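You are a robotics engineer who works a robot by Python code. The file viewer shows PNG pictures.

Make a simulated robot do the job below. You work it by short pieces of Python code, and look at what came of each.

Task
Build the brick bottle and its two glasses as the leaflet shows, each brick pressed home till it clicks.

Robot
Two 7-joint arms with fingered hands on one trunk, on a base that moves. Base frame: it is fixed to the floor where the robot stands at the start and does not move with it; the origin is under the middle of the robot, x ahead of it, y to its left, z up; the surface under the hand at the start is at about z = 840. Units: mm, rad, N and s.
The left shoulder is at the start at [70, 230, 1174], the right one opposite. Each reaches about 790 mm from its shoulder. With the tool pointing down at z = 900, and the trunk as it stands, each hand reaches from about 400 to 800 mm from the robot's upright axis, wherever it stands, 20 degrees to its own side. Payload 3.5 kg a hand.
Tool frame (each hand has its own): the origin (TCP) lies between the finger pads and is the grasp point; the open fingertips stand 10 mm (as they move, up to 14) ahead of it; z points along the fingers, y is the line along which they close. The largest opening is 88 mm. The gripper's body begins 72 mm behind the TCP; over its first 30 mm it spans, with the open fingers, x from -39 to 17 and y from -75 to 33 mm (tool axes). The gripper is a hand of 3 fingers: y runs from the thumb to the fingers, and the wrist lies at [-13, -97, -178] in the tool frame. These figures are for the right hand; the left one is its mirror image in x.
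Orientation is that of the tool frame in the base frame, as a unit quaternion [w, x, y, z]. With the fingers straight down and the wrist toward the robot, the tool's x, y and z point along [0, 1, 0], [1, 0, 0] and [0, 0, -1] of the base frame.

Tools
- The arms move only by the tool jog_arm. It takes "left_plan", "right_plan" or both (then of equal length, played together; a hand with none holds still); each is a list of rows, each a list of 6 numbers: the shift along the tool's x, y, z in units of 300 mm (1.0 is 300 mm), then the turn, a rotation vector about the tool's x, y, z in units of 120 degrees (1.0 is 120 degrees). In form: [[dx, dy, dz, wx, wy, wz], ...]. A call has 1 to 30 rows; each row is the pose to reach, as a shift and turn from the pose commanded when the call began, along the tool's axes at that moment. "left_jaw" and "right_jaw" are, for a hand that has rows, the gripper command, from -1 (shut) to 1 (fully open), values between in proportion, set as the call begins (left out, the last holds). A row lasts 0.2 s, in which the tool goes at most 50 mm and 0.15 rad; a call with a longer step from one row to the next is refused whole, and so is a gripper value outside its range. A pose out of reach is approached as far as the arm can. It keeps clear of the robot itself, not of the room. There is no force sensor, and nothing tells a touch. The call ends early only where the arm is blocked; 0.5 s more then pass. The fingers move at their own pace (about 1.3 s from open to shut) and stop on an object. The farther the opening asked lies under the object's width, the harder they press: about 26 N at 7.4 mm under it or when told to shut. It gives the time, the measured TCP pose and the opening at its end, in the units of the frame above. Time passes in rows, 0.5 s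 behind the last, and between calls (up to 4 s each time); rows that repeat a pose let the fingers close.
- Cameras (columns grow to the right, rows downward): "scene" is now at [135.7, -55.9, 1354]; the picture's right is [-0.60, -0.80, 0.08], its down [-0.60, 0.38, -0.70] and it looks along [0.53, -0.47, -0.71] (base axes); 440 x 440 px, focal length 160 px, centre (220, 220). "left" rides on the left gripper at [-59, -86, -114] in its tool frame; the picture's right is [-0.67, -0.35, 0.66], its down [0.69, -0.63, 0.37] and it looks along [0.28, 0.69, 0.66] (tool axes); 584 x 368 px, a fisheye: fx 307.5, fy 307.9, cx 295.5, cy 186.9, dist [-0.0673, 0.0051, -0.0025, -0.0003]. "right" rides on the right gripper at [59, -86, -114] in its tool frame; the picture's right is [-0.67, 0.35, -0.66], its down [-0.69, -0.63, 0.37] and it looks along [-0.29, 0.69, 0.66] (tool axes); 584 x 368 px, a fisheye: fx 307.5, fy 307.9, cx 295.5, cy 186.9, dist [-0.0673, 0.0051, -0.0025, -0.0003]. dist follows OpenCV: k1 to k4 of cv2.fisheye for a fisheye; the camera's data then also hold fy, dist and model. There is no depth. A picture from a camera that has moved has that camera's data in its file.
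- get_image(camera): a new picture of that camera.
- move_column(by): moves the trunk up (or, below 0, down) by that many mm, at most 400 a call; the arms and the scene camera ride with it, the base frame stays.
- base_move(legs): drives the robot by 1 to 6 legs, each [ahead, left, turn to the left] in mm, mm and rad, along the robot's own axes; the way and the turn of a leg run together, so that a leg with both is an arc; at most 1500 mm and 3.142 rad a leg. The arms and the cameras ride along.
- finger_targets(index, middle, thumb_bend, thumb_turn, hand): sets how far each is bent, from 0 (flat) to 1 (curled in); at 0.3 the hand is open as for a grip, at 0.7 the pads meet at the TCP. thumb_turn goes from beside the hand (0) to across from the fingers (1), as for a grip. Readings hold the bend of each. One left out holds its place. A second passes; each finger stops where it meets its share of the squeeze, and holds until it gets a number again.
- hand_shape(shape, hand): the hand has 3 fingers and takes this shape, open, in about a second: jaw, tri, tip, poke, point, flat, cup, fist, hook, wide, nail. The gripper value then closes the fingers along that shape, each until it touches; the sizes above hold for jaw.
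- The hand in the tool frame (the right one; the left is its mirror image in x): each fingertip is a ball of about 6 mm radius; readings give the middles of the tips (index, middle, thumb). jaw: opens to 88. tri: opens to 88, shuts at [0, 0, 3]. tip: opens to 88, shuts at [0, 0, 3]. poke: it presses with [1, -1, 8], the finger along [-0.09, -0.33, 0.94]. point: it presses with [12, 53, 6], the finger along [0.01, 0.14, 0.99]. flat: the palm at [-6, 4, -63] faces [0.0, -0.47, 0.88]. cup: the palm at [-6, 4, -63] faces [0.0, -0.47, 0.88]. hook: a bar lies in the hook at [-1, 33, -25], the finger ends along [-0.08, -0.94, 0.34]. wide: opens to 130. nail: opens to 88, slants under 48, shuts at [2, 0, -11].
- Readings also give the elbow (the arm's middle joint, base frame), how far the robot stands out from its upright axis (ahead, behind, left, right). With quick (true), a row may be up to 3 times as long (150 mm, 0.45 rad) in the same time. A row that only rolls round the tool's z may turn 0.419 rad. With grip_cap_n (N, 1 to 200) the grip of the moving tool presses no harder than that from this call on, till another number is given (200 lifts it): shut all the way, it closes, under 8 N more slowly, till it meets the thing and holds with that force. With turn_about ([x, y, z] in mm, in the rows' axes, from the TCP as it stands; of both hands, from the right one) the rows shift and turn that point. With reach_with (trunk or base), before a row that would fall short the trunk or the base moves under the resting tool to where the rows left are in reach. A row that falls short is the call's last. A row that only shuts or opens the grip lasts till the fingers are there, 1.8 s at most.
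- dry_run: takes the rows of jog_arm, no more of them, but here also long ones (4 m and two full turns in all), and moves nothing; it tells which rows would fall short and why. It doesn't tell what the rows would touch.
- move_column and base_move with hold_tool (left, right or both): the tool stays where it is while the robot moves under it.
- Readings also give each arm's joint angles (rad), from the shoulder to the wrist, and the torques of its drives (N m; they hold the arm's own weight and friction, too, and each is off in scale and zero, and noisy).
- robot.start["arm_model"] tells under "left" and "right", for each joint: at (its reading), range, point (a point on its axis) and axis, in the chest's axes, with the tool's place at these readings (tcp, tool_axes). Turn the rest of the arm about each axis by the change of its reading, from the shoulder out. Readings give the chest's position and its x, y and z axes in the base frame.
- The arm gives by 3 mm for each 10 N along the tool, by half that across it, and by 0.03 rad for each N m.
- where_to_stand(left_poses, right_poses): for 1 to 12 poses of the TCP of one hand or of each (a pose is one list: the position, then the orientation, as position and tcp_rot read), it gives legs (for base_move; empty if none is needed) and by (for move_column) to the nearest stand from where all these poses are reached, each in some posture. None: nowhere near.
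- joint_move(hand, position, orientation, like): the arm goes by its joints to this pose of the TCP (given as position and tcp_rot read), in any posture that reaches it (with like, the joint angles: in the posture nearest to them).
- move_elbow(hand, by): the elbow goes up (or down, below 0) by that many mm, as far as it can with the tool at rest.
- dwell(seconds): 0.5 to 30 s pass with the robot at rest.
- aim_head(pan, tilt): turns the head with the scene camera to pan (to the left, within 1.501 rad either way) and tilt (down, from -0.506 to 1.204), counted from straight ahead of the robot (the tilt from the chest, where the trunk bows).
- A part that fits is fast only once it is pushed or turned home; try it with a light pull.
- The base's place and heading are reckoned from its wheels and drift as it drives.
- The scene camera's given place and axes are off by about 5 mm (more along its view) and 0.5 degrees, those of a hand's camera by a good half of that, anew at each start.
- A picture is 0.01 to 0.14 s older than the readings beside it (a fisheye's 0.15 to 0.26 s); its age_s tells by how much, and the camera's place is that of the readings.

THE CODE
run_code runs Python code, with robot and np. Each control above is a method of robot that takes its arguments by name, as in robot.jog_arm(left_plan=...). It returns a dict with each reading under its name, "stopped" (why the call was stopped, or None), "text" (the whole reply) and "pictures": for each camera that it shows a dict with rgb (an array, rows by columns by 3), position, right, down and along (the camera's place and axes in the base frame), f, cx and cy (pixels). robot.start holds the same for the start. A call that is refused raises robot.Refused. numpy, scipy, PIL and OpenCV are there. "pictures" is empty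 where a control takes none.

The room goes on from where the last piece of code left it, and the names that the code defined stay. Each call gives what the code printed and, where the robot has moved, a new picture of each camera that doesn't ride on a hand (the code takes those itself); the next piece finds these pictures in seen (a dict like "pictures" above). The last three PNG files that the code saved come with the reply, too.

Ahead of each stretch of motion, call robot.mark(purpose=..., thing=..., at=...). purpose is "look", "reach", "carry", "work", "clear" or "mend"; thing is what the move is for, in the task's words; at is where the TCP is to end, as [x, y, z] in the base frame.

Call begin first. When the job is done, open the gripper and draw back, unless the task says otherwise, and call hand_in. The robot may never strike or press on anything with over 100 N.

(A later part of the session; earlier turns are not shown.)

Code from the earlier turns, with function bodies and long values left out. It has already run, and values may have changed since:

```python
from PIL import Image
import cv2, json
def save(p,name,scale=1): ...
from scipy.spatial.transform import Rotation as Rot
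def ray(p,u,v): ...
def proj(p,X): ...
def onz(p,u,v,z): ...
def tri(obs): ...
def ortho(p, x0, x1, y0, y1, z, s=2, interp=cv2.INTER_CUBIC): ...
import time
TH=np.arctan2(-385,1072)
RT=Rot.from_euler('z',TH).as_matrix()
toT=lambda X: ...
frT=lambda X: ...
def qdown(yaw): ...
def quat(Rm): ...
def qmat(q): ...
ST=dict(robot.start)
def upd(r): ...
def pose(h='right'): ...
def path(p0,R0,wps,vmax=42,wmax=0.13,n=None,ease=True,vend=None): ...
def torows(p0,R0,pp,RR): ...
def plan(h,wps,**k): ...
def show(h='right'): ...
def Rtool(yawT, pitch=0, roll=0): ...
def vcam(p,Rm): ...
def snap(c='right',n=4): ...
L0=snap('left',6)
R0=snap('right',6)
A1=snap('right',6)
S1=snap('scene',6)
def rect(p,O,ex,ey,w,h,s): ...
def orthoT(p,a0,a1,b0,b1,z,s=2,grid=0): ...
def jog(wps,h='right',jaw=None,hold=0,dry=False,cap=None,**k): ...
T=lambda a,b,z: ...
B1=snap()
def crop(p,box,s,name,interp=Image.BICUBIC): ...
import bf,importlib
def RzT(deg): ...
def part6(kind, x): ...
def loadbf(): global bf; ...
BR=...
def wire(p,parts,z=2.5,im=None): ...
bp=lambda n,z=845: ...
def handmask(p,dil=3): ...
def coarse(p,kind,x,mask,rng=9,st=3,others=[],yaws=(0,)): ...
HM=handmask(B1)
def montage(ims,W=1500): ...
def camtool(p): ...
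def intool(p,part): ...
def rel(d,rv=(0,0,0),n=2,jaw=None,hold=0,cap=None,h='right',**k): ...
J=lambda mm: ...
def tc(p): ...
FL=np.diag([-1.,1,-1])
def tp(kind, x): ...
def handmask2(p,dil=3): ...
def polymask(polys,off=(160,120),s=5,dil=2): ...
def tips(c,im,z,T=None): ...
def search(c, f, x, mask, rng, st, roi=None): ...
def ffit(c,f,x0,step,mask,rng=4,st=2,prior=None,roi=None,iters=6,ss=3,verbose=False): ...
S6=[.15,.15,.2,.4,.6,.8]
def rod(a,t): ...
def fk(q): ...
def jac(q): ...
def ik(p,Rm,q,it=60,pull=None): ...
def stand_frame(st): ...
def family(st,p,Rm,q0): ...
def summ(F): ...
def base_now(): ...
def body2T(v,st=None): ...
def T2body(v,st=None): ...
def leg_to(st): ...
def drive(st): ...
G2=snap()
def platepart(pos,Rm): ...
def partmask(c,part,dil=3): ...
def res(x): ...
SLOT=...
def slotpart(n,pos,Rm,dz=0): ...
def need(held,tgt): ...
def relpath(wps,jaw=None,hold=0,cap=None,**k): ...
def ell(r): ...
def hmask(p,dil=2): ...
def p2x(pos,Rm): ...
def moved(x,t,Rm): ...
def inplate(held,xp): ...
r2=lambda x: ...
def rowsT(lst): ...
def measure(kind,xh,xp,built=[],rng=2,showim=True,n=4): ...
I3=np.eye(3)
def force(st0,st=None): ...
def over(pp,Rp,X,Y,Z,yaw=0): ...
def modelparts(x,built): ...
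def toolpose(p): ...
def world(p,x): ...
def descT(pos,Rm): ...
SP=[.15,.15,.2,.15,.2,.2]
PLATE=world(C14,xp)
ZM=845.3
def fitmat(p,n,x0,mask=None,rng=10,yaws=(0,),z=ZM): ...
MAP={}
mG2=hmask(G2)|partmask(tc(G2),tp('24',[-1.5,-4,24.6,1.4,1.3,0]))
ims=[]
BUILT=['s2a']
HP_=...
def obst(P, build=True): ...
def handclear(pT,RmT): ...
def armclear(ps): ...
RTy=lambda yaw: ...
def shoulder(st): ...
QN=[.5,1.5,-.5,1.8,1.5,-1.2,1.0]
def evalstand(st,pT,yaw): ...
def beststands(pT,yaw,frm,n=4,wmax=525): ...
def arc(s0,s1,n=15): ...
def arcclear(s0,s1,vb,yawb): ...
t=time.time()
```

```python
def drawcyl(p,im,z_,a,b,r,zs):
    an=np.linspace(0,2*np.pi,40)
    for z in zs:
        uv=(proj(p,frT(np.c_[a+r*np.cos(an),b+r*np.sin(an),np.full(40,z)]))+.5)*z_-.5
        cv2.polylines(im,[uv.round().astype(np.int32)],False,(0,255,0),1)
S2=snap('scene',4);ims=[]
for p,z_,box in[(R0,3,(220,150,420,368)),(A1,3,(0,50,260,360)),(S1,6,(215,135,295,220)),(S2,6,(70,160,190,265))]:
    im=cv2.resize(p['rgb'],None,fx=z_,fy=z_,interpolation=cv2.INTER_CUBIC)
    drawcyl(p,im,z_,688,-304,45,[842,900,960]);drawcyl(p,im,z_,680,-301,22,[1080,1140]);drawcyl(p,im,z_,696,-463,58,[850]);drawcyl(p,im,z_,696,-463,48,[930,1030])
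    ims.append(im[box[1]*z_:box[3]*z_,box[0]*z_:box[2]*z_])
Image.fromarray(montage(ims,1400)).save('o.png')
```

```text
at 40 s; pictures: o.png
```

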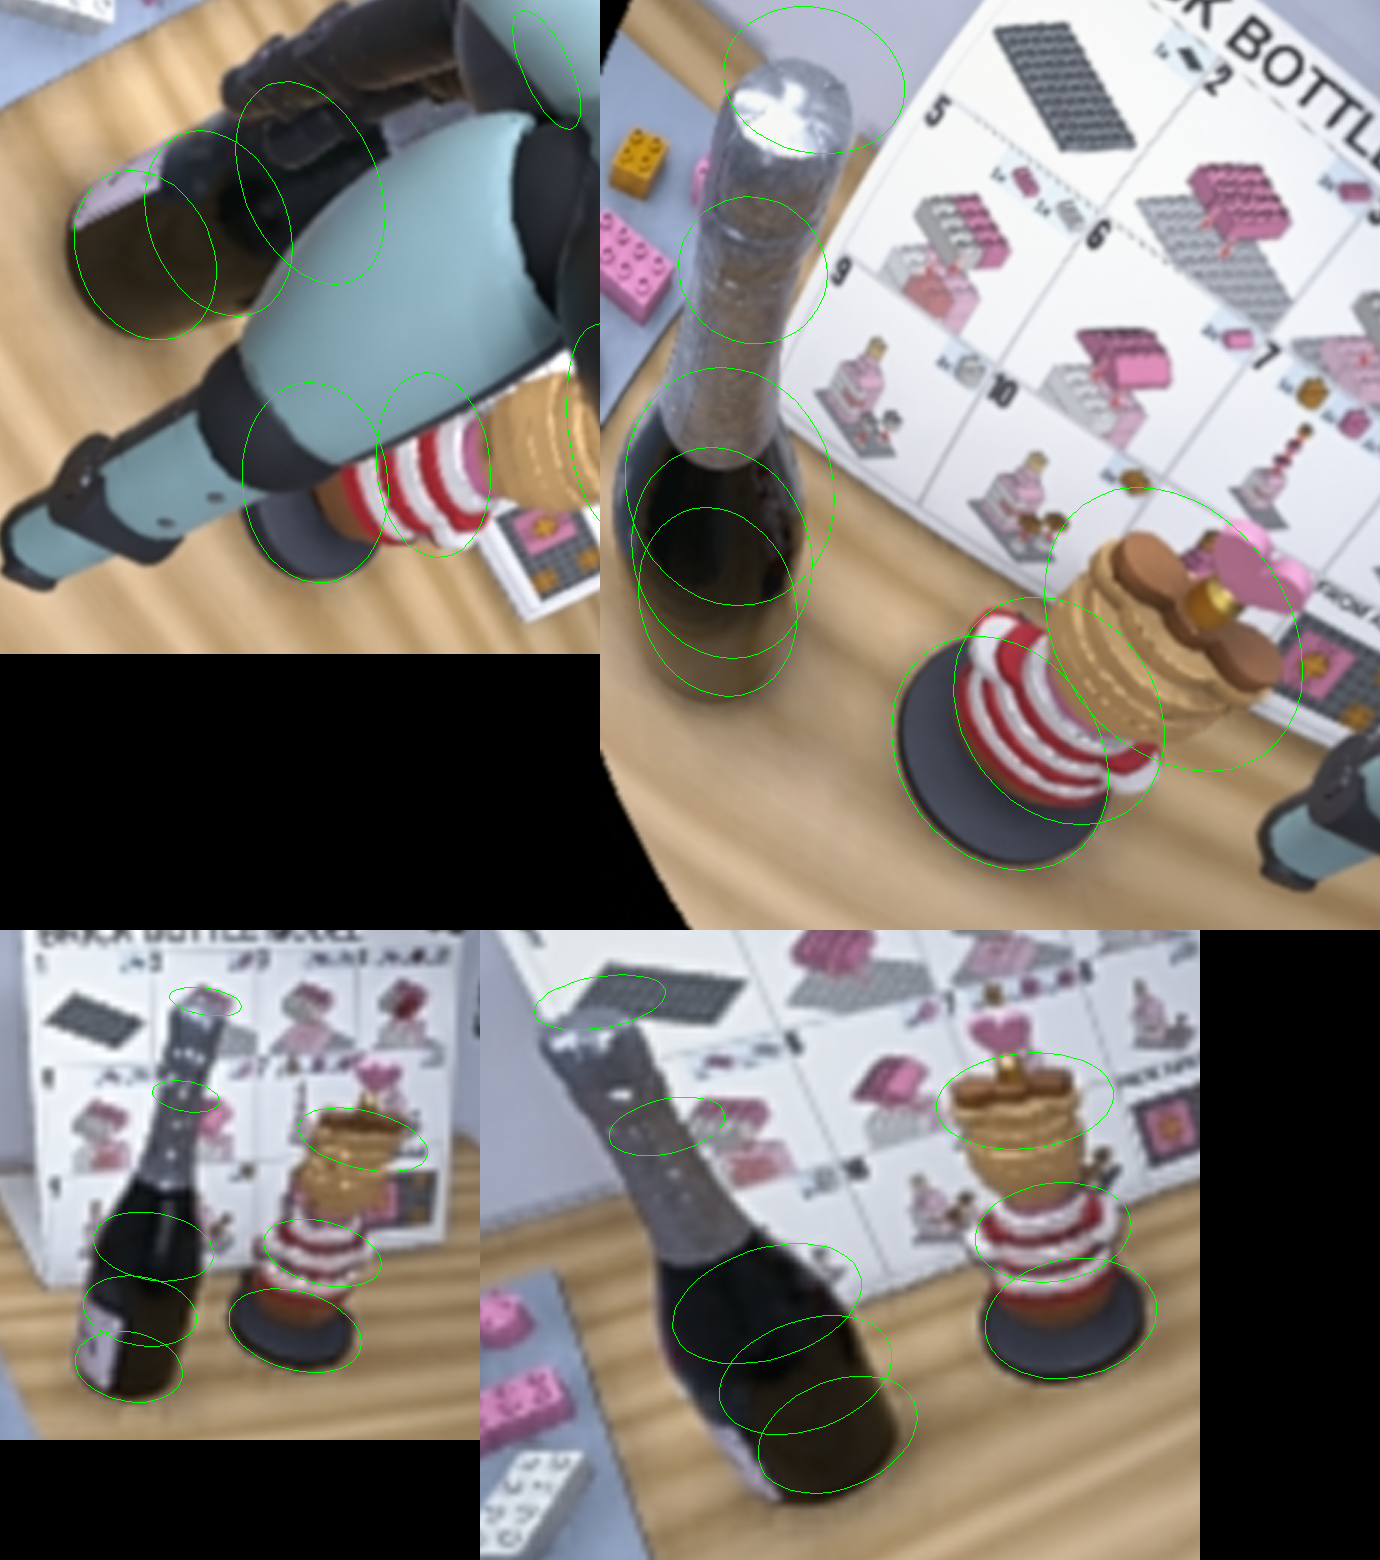

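```python
def obst(P,build=True):
    P=np.atleast_2d(P);d=[]
    def cyl(a,b,z0,z1,r): return np.hypot(np.maximum(np.hypot(P[:,0]-a,P[:,1]-b)-r,0),np.maximum(P[:,2]-z1,0))
    d+=[cyl(682,-299,840,1000,46),cyl(679,-299,840,1145,22),cyl(695,-461,840,870,58),cyl(695,-461,840,1095,50),993-P[:,0]]
    zz=np.clip(P[:,2]+.4*(P[:,0]-802-.53*(P[:,2]-840)),840,1105);da=np.maximum(802+.53*(zz-840)-P[:,0],0)
    d.append(np.sqrt(da**2+np.maximum(P[:,2]-zz,0)**2+np.maximum(np.abs(P[:,1]+487)-216,0)**2))
    return np.min(d,0)
def go(wps,jaw=None,hold=0,cap=None,minclear=20,p0=None,**k):
    p,Rm=pose();p=p if p0 is None else p0
    pp_,RR_=path(p,Rm,wps,**k);cl=min(handclear(toT(a),RT.T@b) for a,b in zip(pp_,RR_))
    rows=torows(p,Rm,pp_,RR_);rows+=[rows[-1]]*hold
    txt=robot.dry_run(right_plan=rows)['text']
    if cl<minclear or not txt.startswith('every row'): raise RuntimeError('clear %.0f; %s'%(cl,txt))
    a=dict(right_plan=rows)
    if jaw is not None:a['right_jaw']=float(jaw)
    if cap is not None:a['grip_cap_n']=cap
    r=upd(robot.jog_arm(**a));print('rows',len(rows),'clear %.0f'%cl,'elbow',toT(ST['right_elbow']));show();return r
def bodypose(v,yawb): return frT(body2T(v)),Rtool(yawb+base_now()[2])
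def travel(st,minclear=25):
    p,Rm=pose();s0=base_now();vb=T2body(toT(p));yb=np.degrees(np.arctan2(Rm[1,1],Rm[0,1])-TH)-s0[2]
    cl=arcclear(s0,st,vb,yb)
    if cl<minclear: raise RuntimeError('arc clear %.0f'%cl)
    drive(st);print('arc clear %.0f'%cl)
GX,GY=1.3,-1.6
def see_brick(n,rng=10,yaws=None):
    p=snap();c=tc(p);m=hmask(p);k=BR[n][0];P,Rm=toolpose(p)
    _,bpos,bR=part6(k,[BR[n][1],BR[n][2],ZM,BR[n][3],0,0]);x0=p2x(Rm.T@(bpos-P),Rm.T@bR)
    f=lambda x:[tp(k,list(x)+list(x0[4:]))]
    x,sd,v=ffit(c,f,x0[:4],[.25,.25,.35,.6],m,rng=rng,st=2.5,prior=(x0[:4],[30,30,1.5,20]))
    x=np.r_[x,x0[4:]];print(n,'pred',r2(x0),'fit',r2(x),r2(sd),round(v.cost,2));save(p,'r.png',2);Image.fromarray(bf.overlay(v,5)).save('c.png')
    return x,p
robot.mark(purpose='reach',thing='pink 2x4 brick',at=list(T(712,183,862)))
PK=(150,115,0)
print(arcclear(base_now(),PK,[395,-310,935],60))
go([bodypose([395,-310,935],60)])
travel(PK)
go([(T(600,20,935),Rtool(70)),(T(BR['P4'][1],BR['P4'][2],908),Rtool(72))],hold=1)
xb,pb=see_brick('P4')
```

```text
61.75890117290611
rows 9 clear 131 elbow [ 191.5 -805.5 1144. ]
right t=42.2 pos [ 261.2 -706.1  933.7] T [ 484.5 -576.3  933.7] yawT 60.0 z-axis [    3.    -3. -1000.] open 76.1 q [0.291, 1.583, -0.251, 2.1, 2.133, -1.045, -0.29] base [-5.2, -281.4, -0.347]
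leg [59.359, 381.661, 0.002] now [148.7 103.6  -0.2]
arc clear 62
rows 13 clear 76 elbow [ 508.1 -136.2 1058. ]
right t=48.6 pos [731.2 -72.3 908.3] T [712.6 179.1 908.3] yawT 71.8 z-axis [   -3.     3. -1000.] open 76.0 q [1.325, 0.332, -0.894, 1.176, 1.66, -1.304, 0.038] base [174.9, 47.1, -0.351]
P4 pred [1.24, 2.16, 63.39, -0.32, 0.21, -0.15] fit [-0.72, -5.69, 63.4, -0.09, 0.21, -0.15] [0.05, 0.06, 0.12, 0.05] 0.42
at 49 s; pictures: scene, r.png, c.png
```

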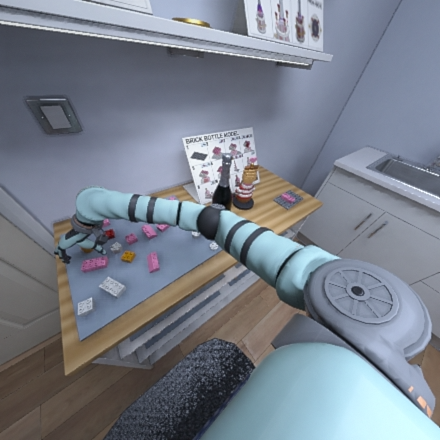

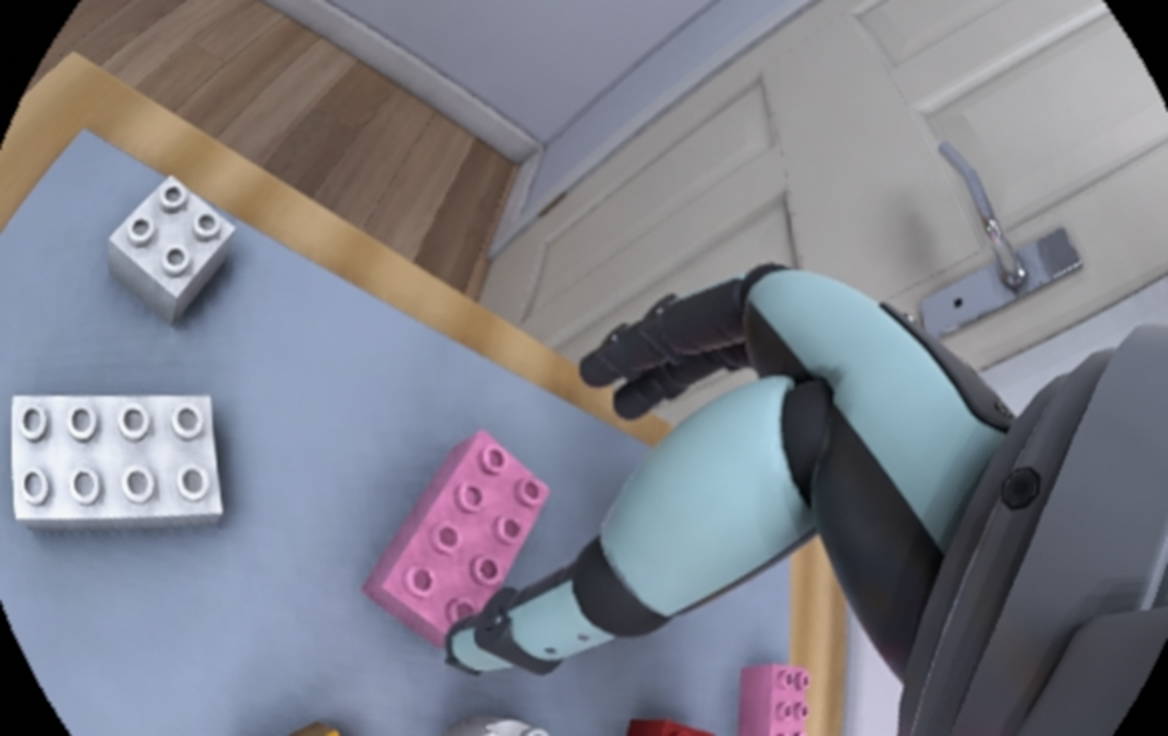

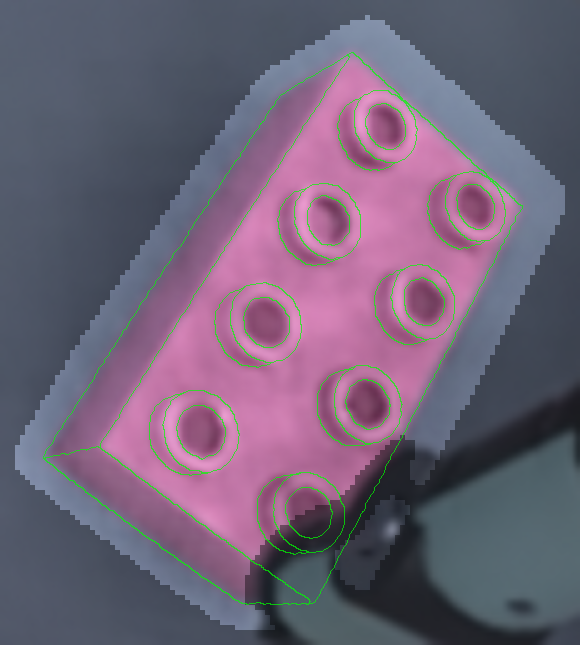

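```python
DR=np.zeros(3)
def upd_drift_brick(n,p,x):
    global DR
    pos,Rm=world(p,x);DR=np.r_[toT(pos)[:2]-BR[n][1:3],0];print('drift',DR)
def grasp(kind,xb,depth,gx=None,cap=12,turn=0):
    tq,Rq=need(tp(kind,[GX if gx is None else gx,GY,depth,turn,0,0]),tp(kind,xb))
    relpath([(tq-Rq[:,2]*22,Rq),(tq,Rq)],vmax=25)
    rel([0,0,0],n=1,jaw=-1,cap=cap);show();print(ST['right_fingertips'],ST['right_bend'])
upd_drift_brick('P4',pb,xb)
grasp('24',xb,16.3)
robot.mark(purpose='carry',thing='pink 2x4 brick',at=list(T(579,-654,861)))
p,Rm=pose();PS=(135,-270,0)
go([(p+[0,0,42],Rm),(T(600,20,925),Rtool(45)),(T(548,-140,925),Rtool(12)),bodypose([390,-370,925],3)])
travel(PS)
del BR['P4']
def see_plate(kind,xh,rng=10,built=None,show_=True):
    global PLATE
    built=BUILT if built is None else built
    p=snap();c=tc(p);m=hmask(p);P,Rm=toolpose(p)
    x0=p2x(Rm.T@(PLATE[0]-P),Rm.T@PLATE[1]);ims=[]
    if kind:
        xh,sd,vh=ffit(c,lambda x:[tp(kind,x)],xh,S6,m,rng=2,st=1);print('held',r2(xh),r2(sd),round(vh.cost,2));m=m|partmask(c,tp(kind,xh));ims.append(bf.overlay(vh,4))
    x,sd,v=ffit(c,lambda x:modelparts(x,built),x0,SP,m,rng=rng,st=2 if rng>3 else 1,ss=2,prior=(x0,[30,30,3,10,.5,.5]));print('plate pred',r2(x0),'fit',r2(x),r2(sd),round(v.cost,2))
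    PLATE=world(p,x);print('world',descT(*PLATE))
    if kind: print('in plate',[r2(q) for q in inplate(tp(kind,xh),x)])
    Image.fromarray(montage([bf.overlay(v,4)]+ims,1800)).save('c.png')
    return xh,x,p
xh,xp,pc=see_plate('24',[GX,GY,16.5,0,0,0]);save(pc,'r.png',2)
```

```text
drift [-0.6 -8.1  0. ]
right t=51.2 pos [731.  -74.7 864.8] T [713.2 176.8 864.8] yawT 71.9 z-axis [    1.    -3. -1000.] open 54.5 q [1.257, 0.298, -0.908, 1.122, 1.595, -1.227, -0.051] base [174.9, 47.1, -0.349]
[[5.0, 32.4, 3.4], [-8.9, 32.8, 3.0], [0.0, -38.4, 2.1]] [0.46, 0.47, 0.44, 0.99]
rows 16 clear 39 elbow [ 236.5 -411.8 1258.4]
right t=55.4 pos [ 414.6 -434.9  921.1] T [ 537.2 -269.2  921.1] yawT 2.9 z-axis [   -2.    -1. -1000.] open 51.0 q [0.335, 1.993, -0.614, 2.34, 1.054, -0.658, 1.339] base [174.9, 47.1, -0.351]
leg [-12.528, -373.486, 0.006] now [ 139.6 -257.     0.2]
arc clear 35
held [2.43, -6.16, 12.75, 3.91, 5.87, -0.11] [0.19, 0.49, 0.51, 0.18, 0.37, 0.34] 1.11
plate pred [-74.7, 46.82, 78.58, 1.33, -0.09, 0.15] fit [-74.23, 46.85, 77.07, 1.42, -0.14, 0.02] [0.07, 0.08, 0.13, 0.04, 0.12, 0.06] 0.57
world ([580.83, -701.48, 845.19], 2.0)
in plate [[-75.35, -54.74, 64.42], [-2.52, -5.99, -0.28]]
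at 58 s; pictures: scene, c.png, r.png
```

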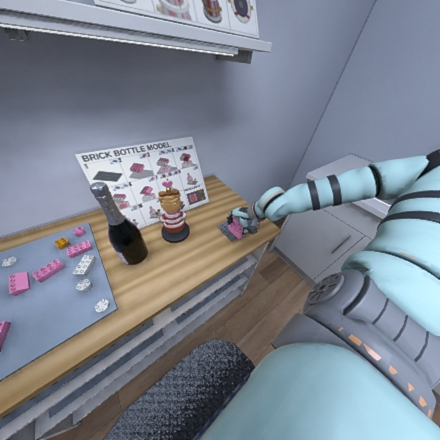

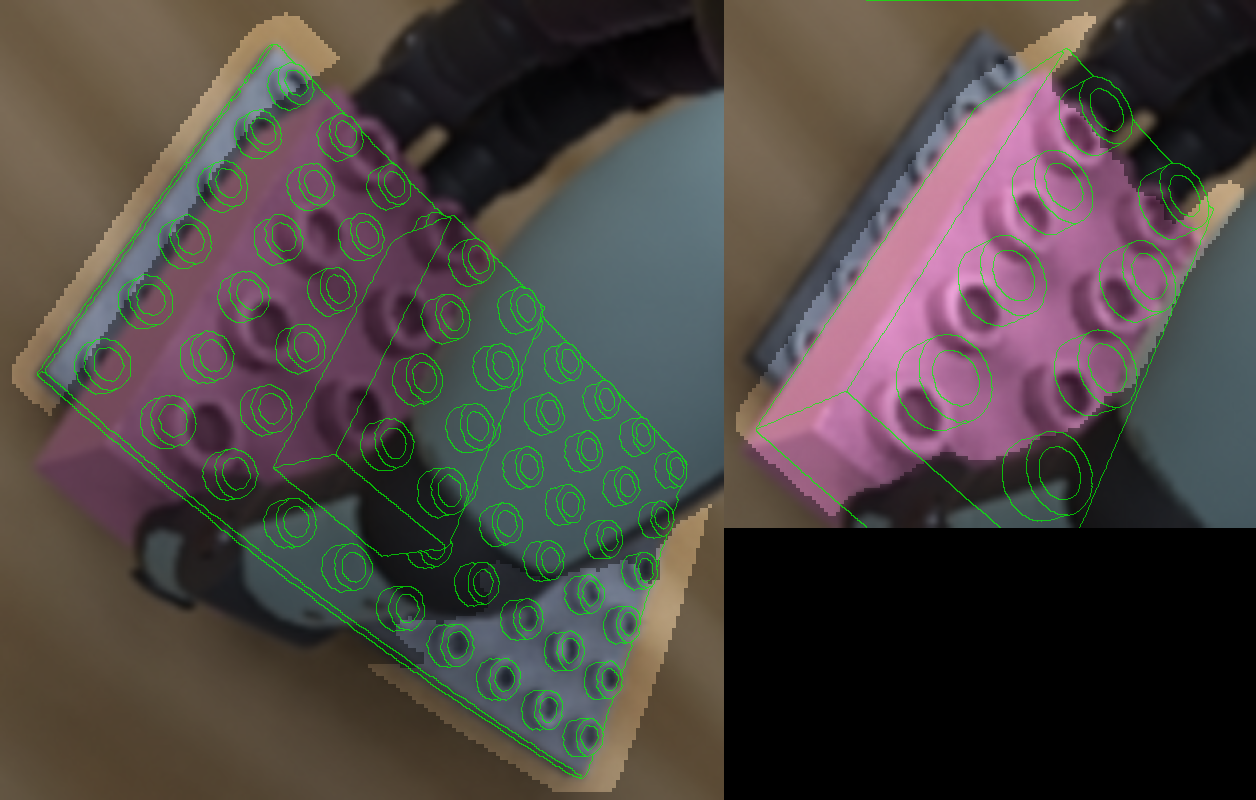

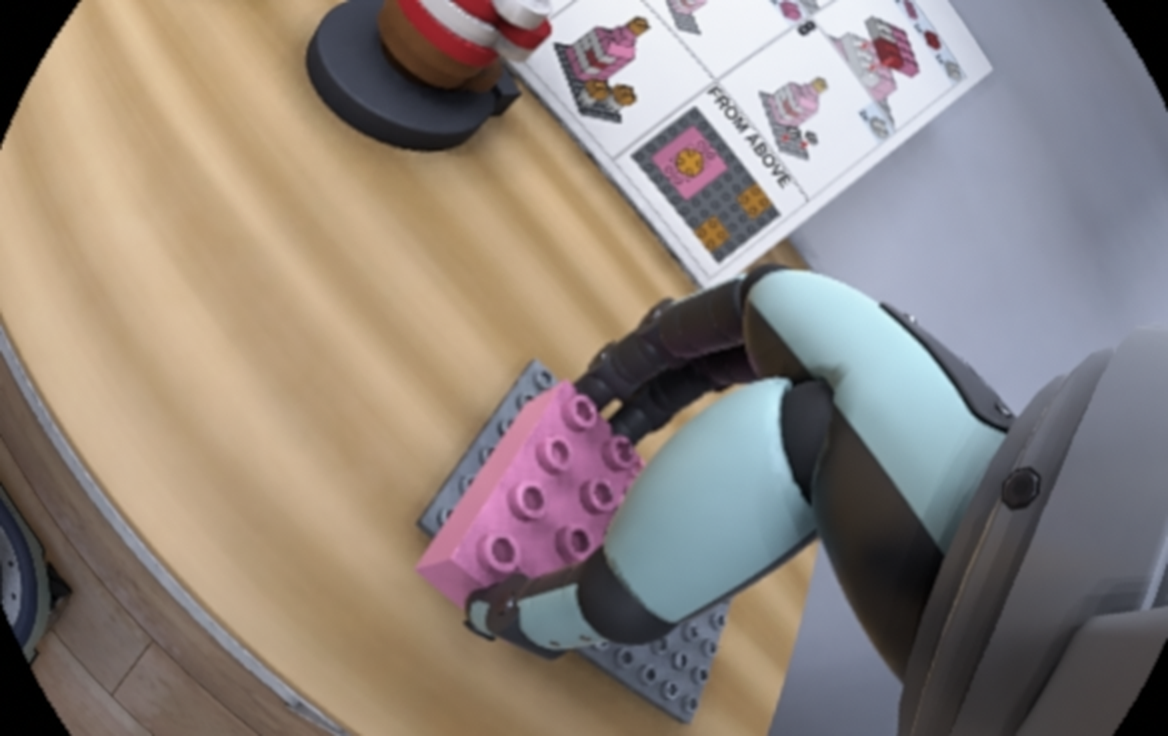

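```python
def fitheld(p,kind,x0,zs=(-3,0,3,6,9),rng=3):
    c=tc(p);m=hmask(p);x0=np.array(x0,float)
    v=bf.View(c,ray,proj,[tp(kind,x0+[0,0,z,0,0,0]) for z in(zs[0],zs[-1])],mask=m,ss=1,margin=8,hp=8);best=(1e9,x0)
    for z in zs:
        for dx in np.arange(-rng,rng+.1,1.5):
            for dy in np.arange(-rng-1.5,rng+1.6,1.5):
                y=x0+[dx,dy,z,0,0,0];v.lin([tp(kind,y)]);cost=np.mean(np.linalg.norm(v.r,axis=1)**1.3)
                if cost<best[0]:best=(cost,y)
    x,sd,v=ffit(c,lambda x:[tp(kind,x)],best[1],S6,m,rng=0,iters=8);print('held',r2(x),r2(sd),round(v.cost,2))
    return x,v
xh,v=fitheld(pc,'24',[1,-3,17,0,0,0]);show();print(ST['right_fingertips'],ST['right_bend'])
c=tc(pc);im=tips(c,wire(c,[tp('24',xh)],7),7);im=(255*(im/255.)**.6).astype(np.uint8)
Image.fromarray(im[160*7:340*7,190*7:360*7]).save('c.png')
```

```text
held [0.1, -5.2, 20.49, 2.26, 1.57, -1.29] [0.09, 0.19, 0.2, 0.07, 0.15, 0.12] 0.64
right t=58.4 pos [ 284.6 -772.2  921.9] T [ 528.9 -630.6  921.9] yawT 3.3 z-axis [    0.     0. -1000.] open 51.0 q [0.335, 1.993, -0.614, 2.344, 1.052, -0.66, 1.342] base [44.5, -289.1, -0.341]
[[5.2, 31.2, 2.6], [-9.6, 28.7, 2.8], [0.1, -36.0, 2.5]] [0.47, 0.49, 0.46, 1.0]
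at 58 s; pictures: c.png
```

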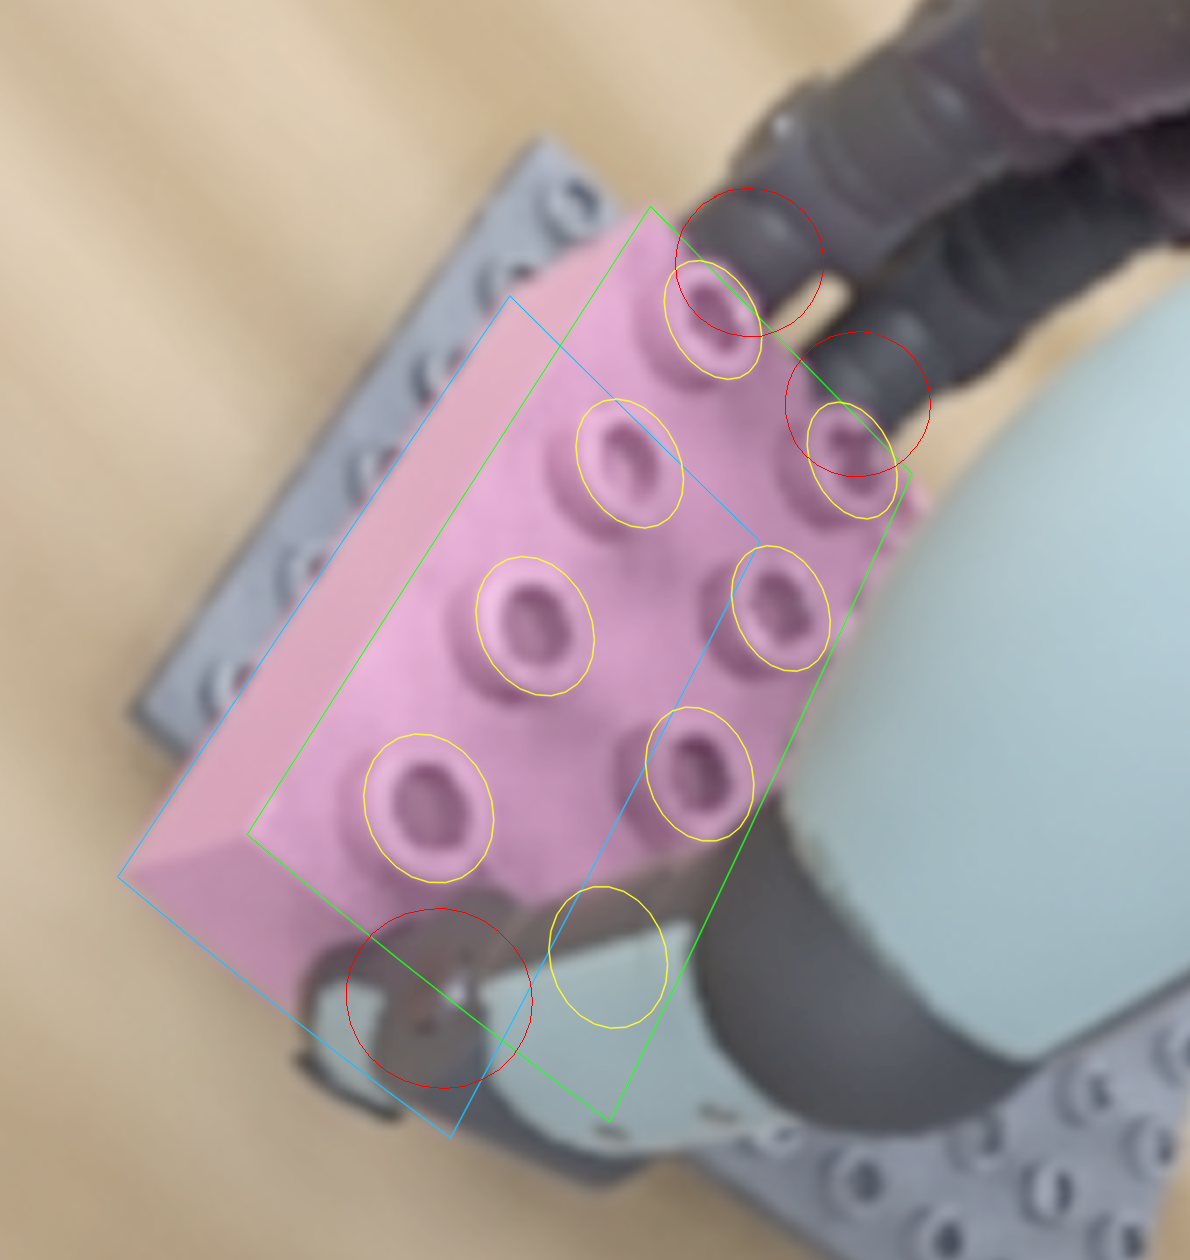

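```python
def slotoff(slot,xp,off):
    _,pp,Rp=tp('base',xp);k,pos,Rm=slotpart(slot,pp,Rp);return k,pos+Rp@np.array(off,float),Rm
def approach(slot,xh,xp,offs,hold=1,**k):
    kind=SLOT[slot][0];w=[need(tp(kind,xh),slotoff(slot,xp,o)) for o in offs]
    relpath(w,hold=hold,**k);show();return moved(xp,*w[-1])
xp=approach('s2b',xh,xp,[(-6,-8,32),(-2.5,0,20),(-2,0,8)],vmax=28)
def look(slot,xh,rng=3,built=None,zs=(-1.5,0,1.5)):
    global PLATE
    kind=SLOT[slot][0];built=BUILT if built is None else built
    p=snap();c=tc(p);m=hmask(p);P,Rm=toolpose(p)
    x0=p2x(Rm.T@(PLATE[0]-P),Rm.T@PLATE[1])
    xh,vh=fitheld(p,kind,xh,zs=zs,rng=1.5)
    x,sd,v=ffit(c,lambda x:modelparts(x,built),x0,SP,m|partmask(c,tp(kind,xh)),rng=rng,st=1.5,ss=2,prior=(x0,[30,30,3,10,.5,.5]));print('plate pred',r2(x0),'fit',r2(x),r2(sd),round(v.cost,2))
    PLATE=world(p,x);pos,ang=inplate(tp(kind,xh),x);ang[0]=(ang[0]+45)%90-45
    print('world',descT(*PLATE),'| off slot',r2(pos-SLOT[slot][1:4]),r2(ang))
    Image.fromarray(montage([bf.overlay(v,4),bf.overlay(vh,4)],1800)).save('c.png')
    return xh,x,p
xh,xp,pc=look('s2b',xh)
```

```text
right t=59.7 pos [ 328.6 -812.   873.6] T [ 583.7 -653.1  873.6] yawT 4.5 z-axis [  36.   12. -999.] open 51.0 q [0.367, 1.686, -0.63, 2.075, 1.105, -0.696, 1.065] base [44.5, -288.9, -0.341]
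held [0.15, -5.22, 20.41, 2.15, 1.58, -1.13] [0.08, 0.17, 0.18, 0.07, 0.14, 0.11] 0.59
plate pred [-49.21, -8.5, 27.4, 2.39, 1.58, -1.36] fit [-51.18, -8.59, 30.29, 2.51, 1.72, -1.34] [0.03, 0.03, 0.04, 0.02, 0.05, 0.03] 0.5
world ([580.98, -703.37, 842.26], 1.9) | off slot [-3.16, 0.81, 11.17] [0.36, 0.13, 0.22]
at 60 s; pictures: scene, c.png
```

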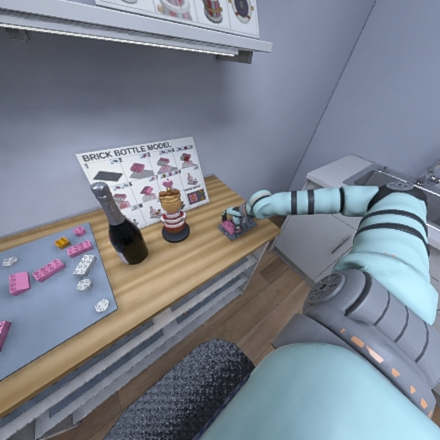

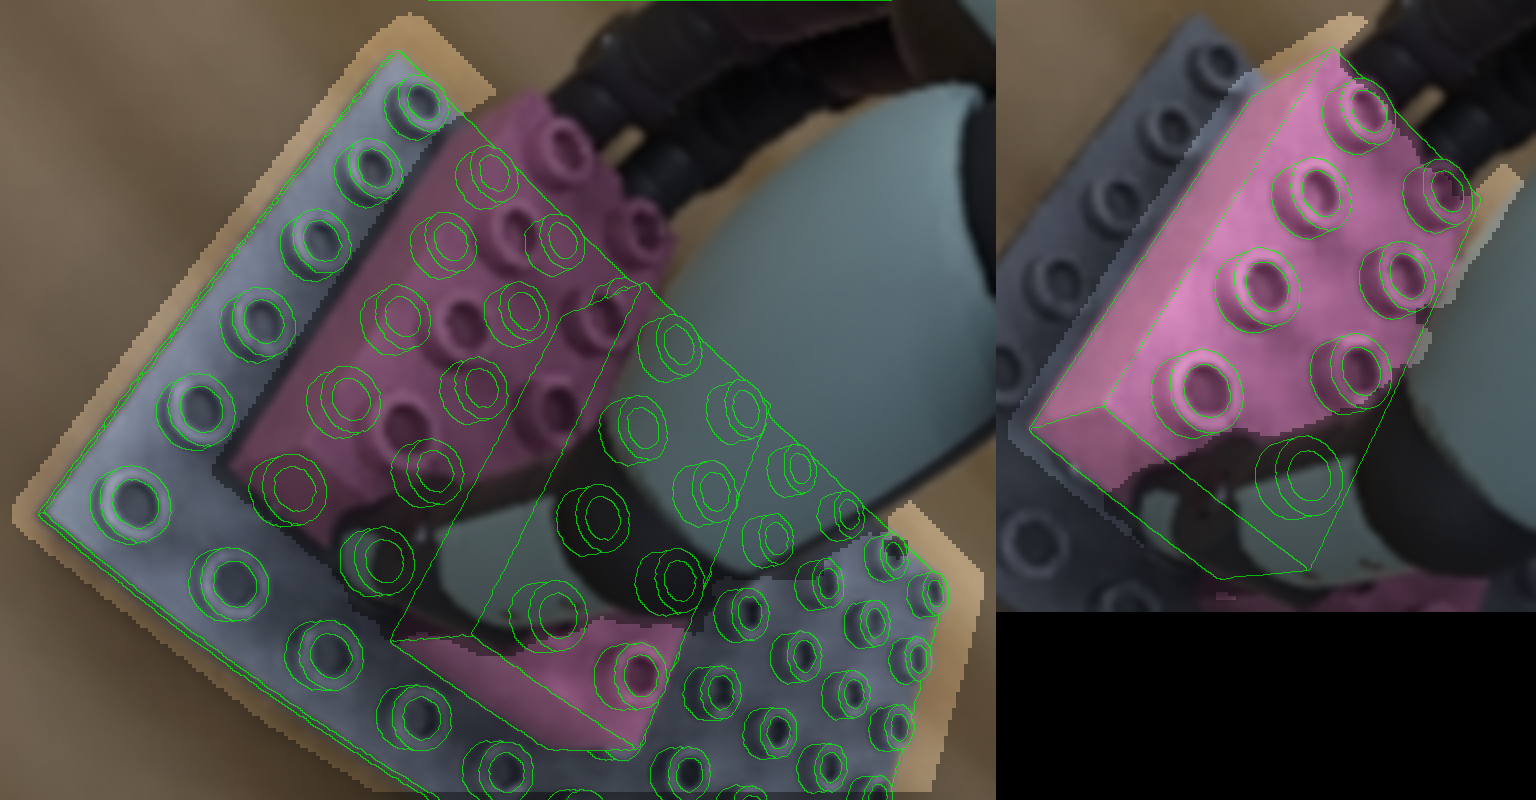

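```python
upd(robot.dwell(seconds=.5));show()
xh,xp,pc=look('s2b',xh)
```

```text
right t=60.2 pos [ 328.7 -811.9  873.8] T [ 583.8 -653.   873.8] yawT 4.4 z-axis [  39.   12. -999.] open 51.0 q [0.367, 1.686, -0.628, 2.077, 1.103, -0.698, 1.066] base [44.5, -288.9, -0.341]
held [0.12, -5.17, 20.46, 2.12, 1.56, -1.12] [0.08, 0.18, 0.19, 0.07, 0.15, 0.11] 0.6
plate pred [-51.31, -8.68, 30.54, 2.5, 1.74, -1.32] fit [-50.89, -7.8, 28.38, 2.46, 1.74, -1.27] [0.03, 0.03, 0.04, 0.02, 0.05, 0.03] 0.5
world ([581.77, -702.94, 844.45], 2.0) | off slot [-2.88, 0.19, 9.12] [0.34, 0.18, 0.15]
at 60 s; pictures: scene, c.png
```

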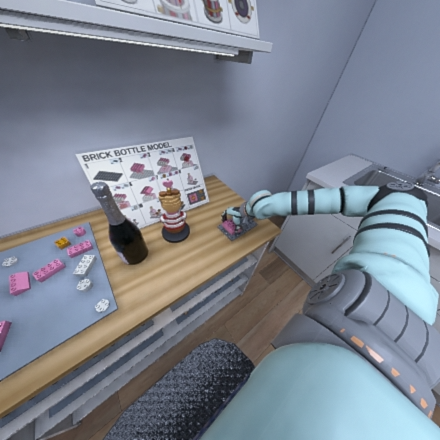

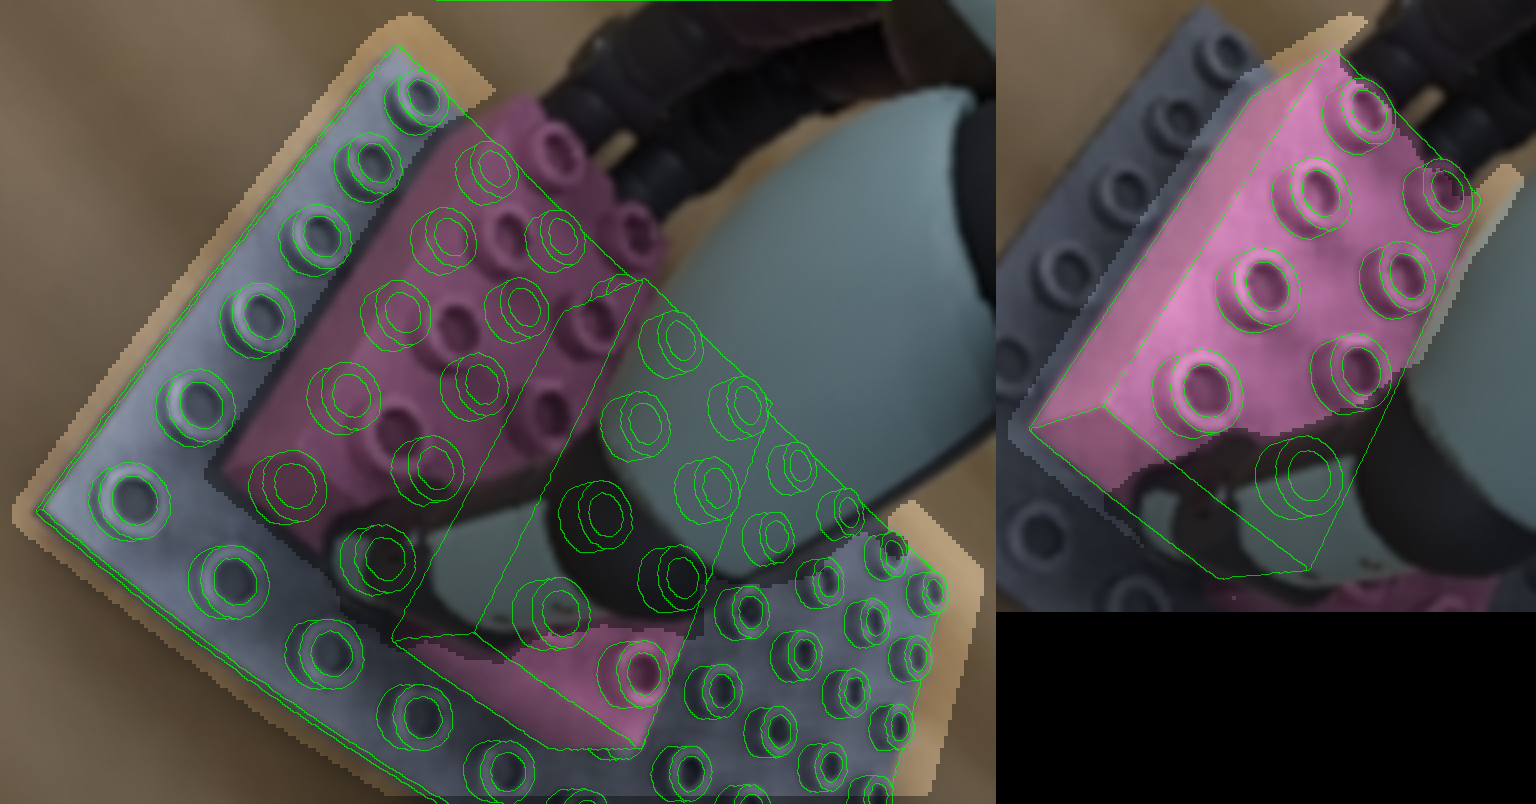

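```python
def seat(slot,xh,xp,zs,cap=None,lat=(0,0),jaw=None,settle=True):
    kind=SLOT[slot][0];w=[need(tp(kind,xh),slotoff(slot,xp,(lat[0],lat[1],z))) for z in zs]
    a=dict(right_plan=rowsT(w))
    if cap:a['grip_cap_n']=cap
    if jaw is not None:a['right_jaw']=jaw
    st0=dict(ST);upd(robot.jog_arm(**a))
    if settle: upd(robot.dwell(seconds=.5))
    show();print('F',force(st0),ST['right_fingertips']);return moved(xp,*w[-1])
robot.mark(purpose='work',thing='pink 2x4 brick',at=list(pose()[0]-[0,0,9]))
xc=seat('s2b',xh,xp,[7,5.5,3,-1,-6,-10])
xh,xp,pc=look('s2b',xh,zs=(-4.5,-3,-1.5,0));print('deflection',xp[2]-xc[2])
```

```text
right t=62.2 pos [ 326.8 -813.1  860.2] T [ 582.4 -654.8  860.2] yawT 3.9 z-axis [  32.    7. -999.] open 50.0 q [0.358, 1.648, -0.639, 2.053, 1.07, -0.709, 1.072] base [44.5, -288.9, -0.341]
F [  0.1   0.8 -12.6] [[5.2, 31.2, 2.6], [-9.6, 28.7, 2.8], [0.1, -36.0, 2.5]]
held [-0.77, -5.43, 15.09, 2.06, 2.12, -4.7] [0.09, 0.17, 0.17, 0.06, 0.13, 0.11] 0.52
plate pred [-49.19, -5.1, 16.12, 2.07, 1.64, -0.86] fit [-48.57, -6.81, 16.95, 1.98, 1.64, -0.9] [0.03, 0.03, 0.04, 0.02, 0.04, 0.03] 0.59
world ([580.05, -702.42, 843.58], 2.1) | off slot [0.22, -0.34, 2.65] [-0.14, -0.34, -3.81]
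deflection 7.46885623841359
at 62 s; pictures: scene, c.png
```

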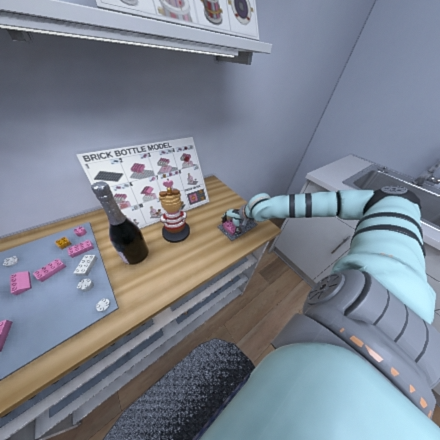

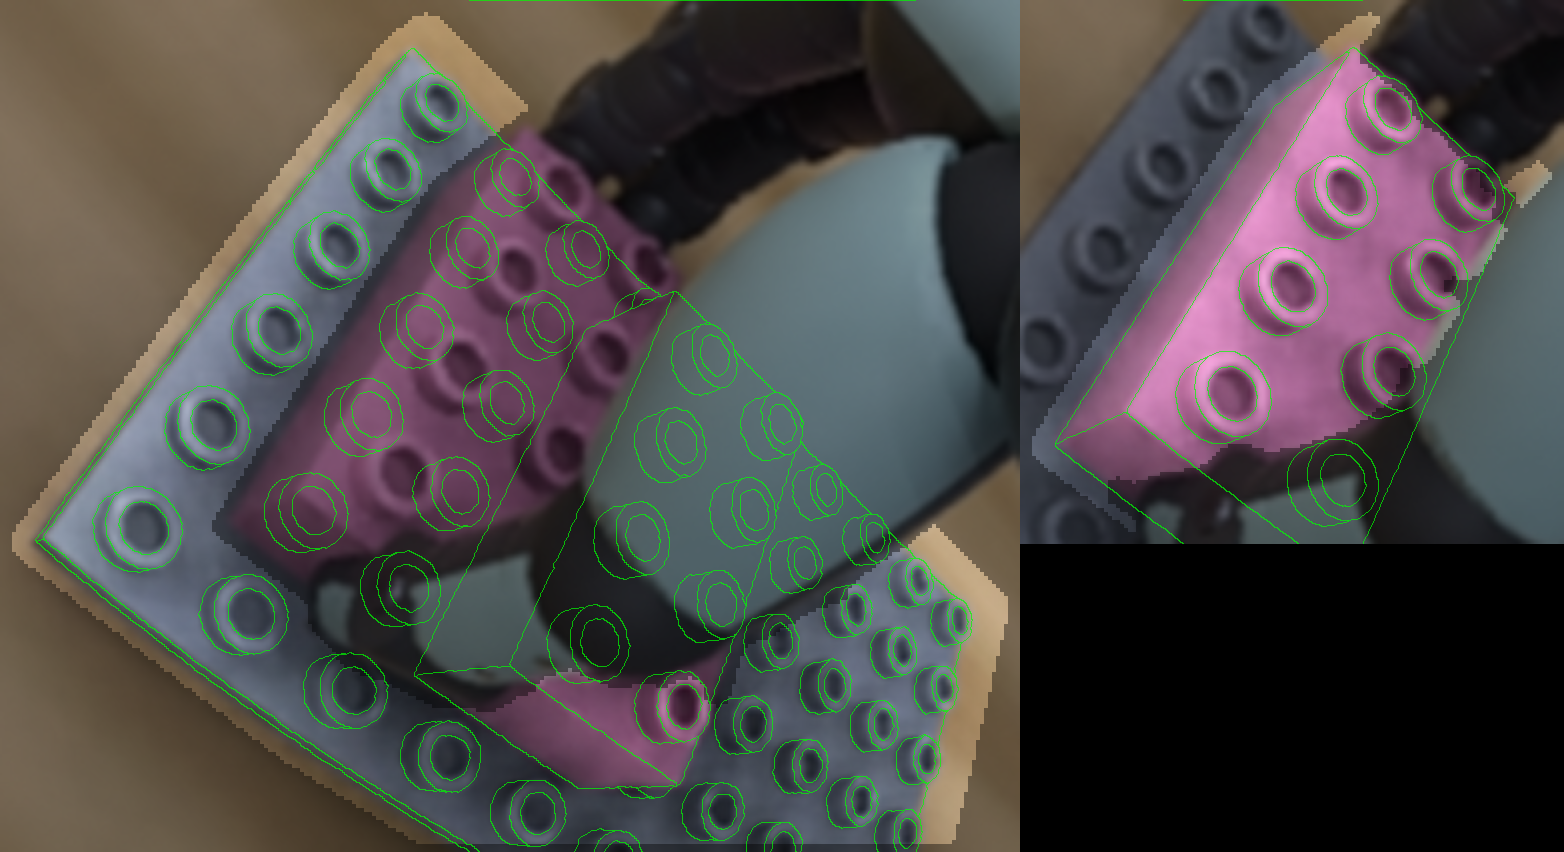

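```python
def overslot(slot,xp,X,Y,Z,Rkeep=True):
    # TCP pose (in the present tool frame) upright over the slot; X,Y along the plate's axes
    _,pp,Rp=tp('base',xp);pos=pp+Rp@(np.array(SLOT[slot][1:4],float)+[X,Y,Z])
    Rs=[Rp@Rot.from_euler('z',s,degrees=True).as_matrix()@FL for s in(0,90,180,270)];Rm=min(Rs,key=lambda r:Rot.from_matrix(r).magnitude())
    return pos-Rm@np.array([1.0,-1.0,0]),Rm
def rj(w,jaw=None,cap=None):
    a=dict(right_plan=rowsT(w))
    if cap:a['grip_cap_n']=cap
    if jaw is not None:a['right_jaw']=float(jaw)
    return upd(robot.jog_arm(**a))
def release_press(slot,xp,defl,X=0,Y=0,opening=72,zlow=20.5,zhi=43):
    # xp: measured plate pose; the commanded pose is defl deeper
    if defl>1.5: rj([(np.array([0,0,-defl]),I3)])
    t,Rm=overslot(slot,xp,X,Y,zhi);up=np.array([0,0,t[2]])
    rj([(np.zeros(3),I3),(np.zeros(3),I3),(up*.5,I3),(up,I3)],jaw=J(opening),cap=200)
    xq=moved(xp,up,I3)
    w=[overslot(slot,xq,X,Y,z) for z in [zhi,zhi,zhi,zhi,zhi-2,zhi-8,(zhi-8+zlow)/2,zlow,zlow]]
    st0=dict(ST);rj(w,jaw=-1);show();print('F',force(st0))
    return moved(xq,*w[-1])
def lift_look(slot,xc,up=(0,-12,50),built=None):
    global PLATE
    w=[overslot(slot,xc,0,0,0)];t0=np.zeros(3)
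    _,pp,Rp=tp('base',xc)
    rj([(Rp@[0,0,12],I3),(Rp@[0,0,26],I3),(Rp@np.array(up,float),I3)])
    upd(robot.dwell(seconds=.5));show()
def check(slot,built=None,rng=3):
    # seat of a placed part: free fit of its height and tilt against the rest of the model
    global PLATE
    built=[s for s in (BUILT if built is None else built) if s!=slot]
    p=snap('right',6);c=tc(p);m=hmask(p);P,Rm=toolpose(p);x0=p2x(Rm.T@(PLATE[0]-P),Rm.T@PLATE[1])
    x,sd,v=ffit(c,lambda x:modelparts(x,built+[slot]),x0,SP,m,rng=rng,st=1.5,ss=2,prior=(x0,[30,30,3,10,.5,.5]),iters=4)
    PLATE=world(p,x);print('plate pred',r2(x0),'fit',r2(x),round(v.cost,2),'world',descT(*PLATE))
    def f(y):
        k,pos,Rk=slotoff(slot,y[:6],(0,0,y[6]));_,pp,Rp=tp('base',y[:6])
        return modelparts(y[:6],built)+[(k,pos,Rp@Rot.from_rotvec(np.radians([y[7],y[8],0])).as_matrix()@Rp.T@Rk)]
    y,sd=bf.fit([v],lambda y:[f(y)],list(x)+[0,0,0],SP+[.25,.6,.8],iters=6)
    print(slot,'height %.2f tilt about X %.2f about Y %.2f'%tuple(y[6:]),r2(sd[6:]))
    Image.fromarray(bf.overlay(v,5)).save('c.png');save(p,'r.png',2);return y[:6],p
xc=release_press('s2b',xp,7.5,X=3.5,Y=0)
xp,pc=check('s2b');print('deflection',xp[2]-xc[2])
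```

```text
right t=67.1 pos [ 322.3 -813.3  879.5] T [ 578.2 -656.5  879.5] yawT 2.1 z-axis [   -8.    -3. -1000.] open 24.4 q [0.393, 1.689, -0.635, 2.073, 1.161, -0.784, 1.089] base [44.5, -288.9, -0.341]
F [  1.2  -0.1 -24.1]
plate pred [-45.73, -0.02, 35.99, -0.09, -0.43, 0.2] fit [-45.66, 0.48, 34.6, 0.1, -0.52, 0.26] 0.59 world ([580.56, -702.33, 844.97], 1.9)
s2b height 0.53 tilt about X 0.78 about Y -0.06 [0.06, 0.08, 0.08]
deflection 14.171937609701825
at 67 s; pictures: scene, c.png, r.png
```

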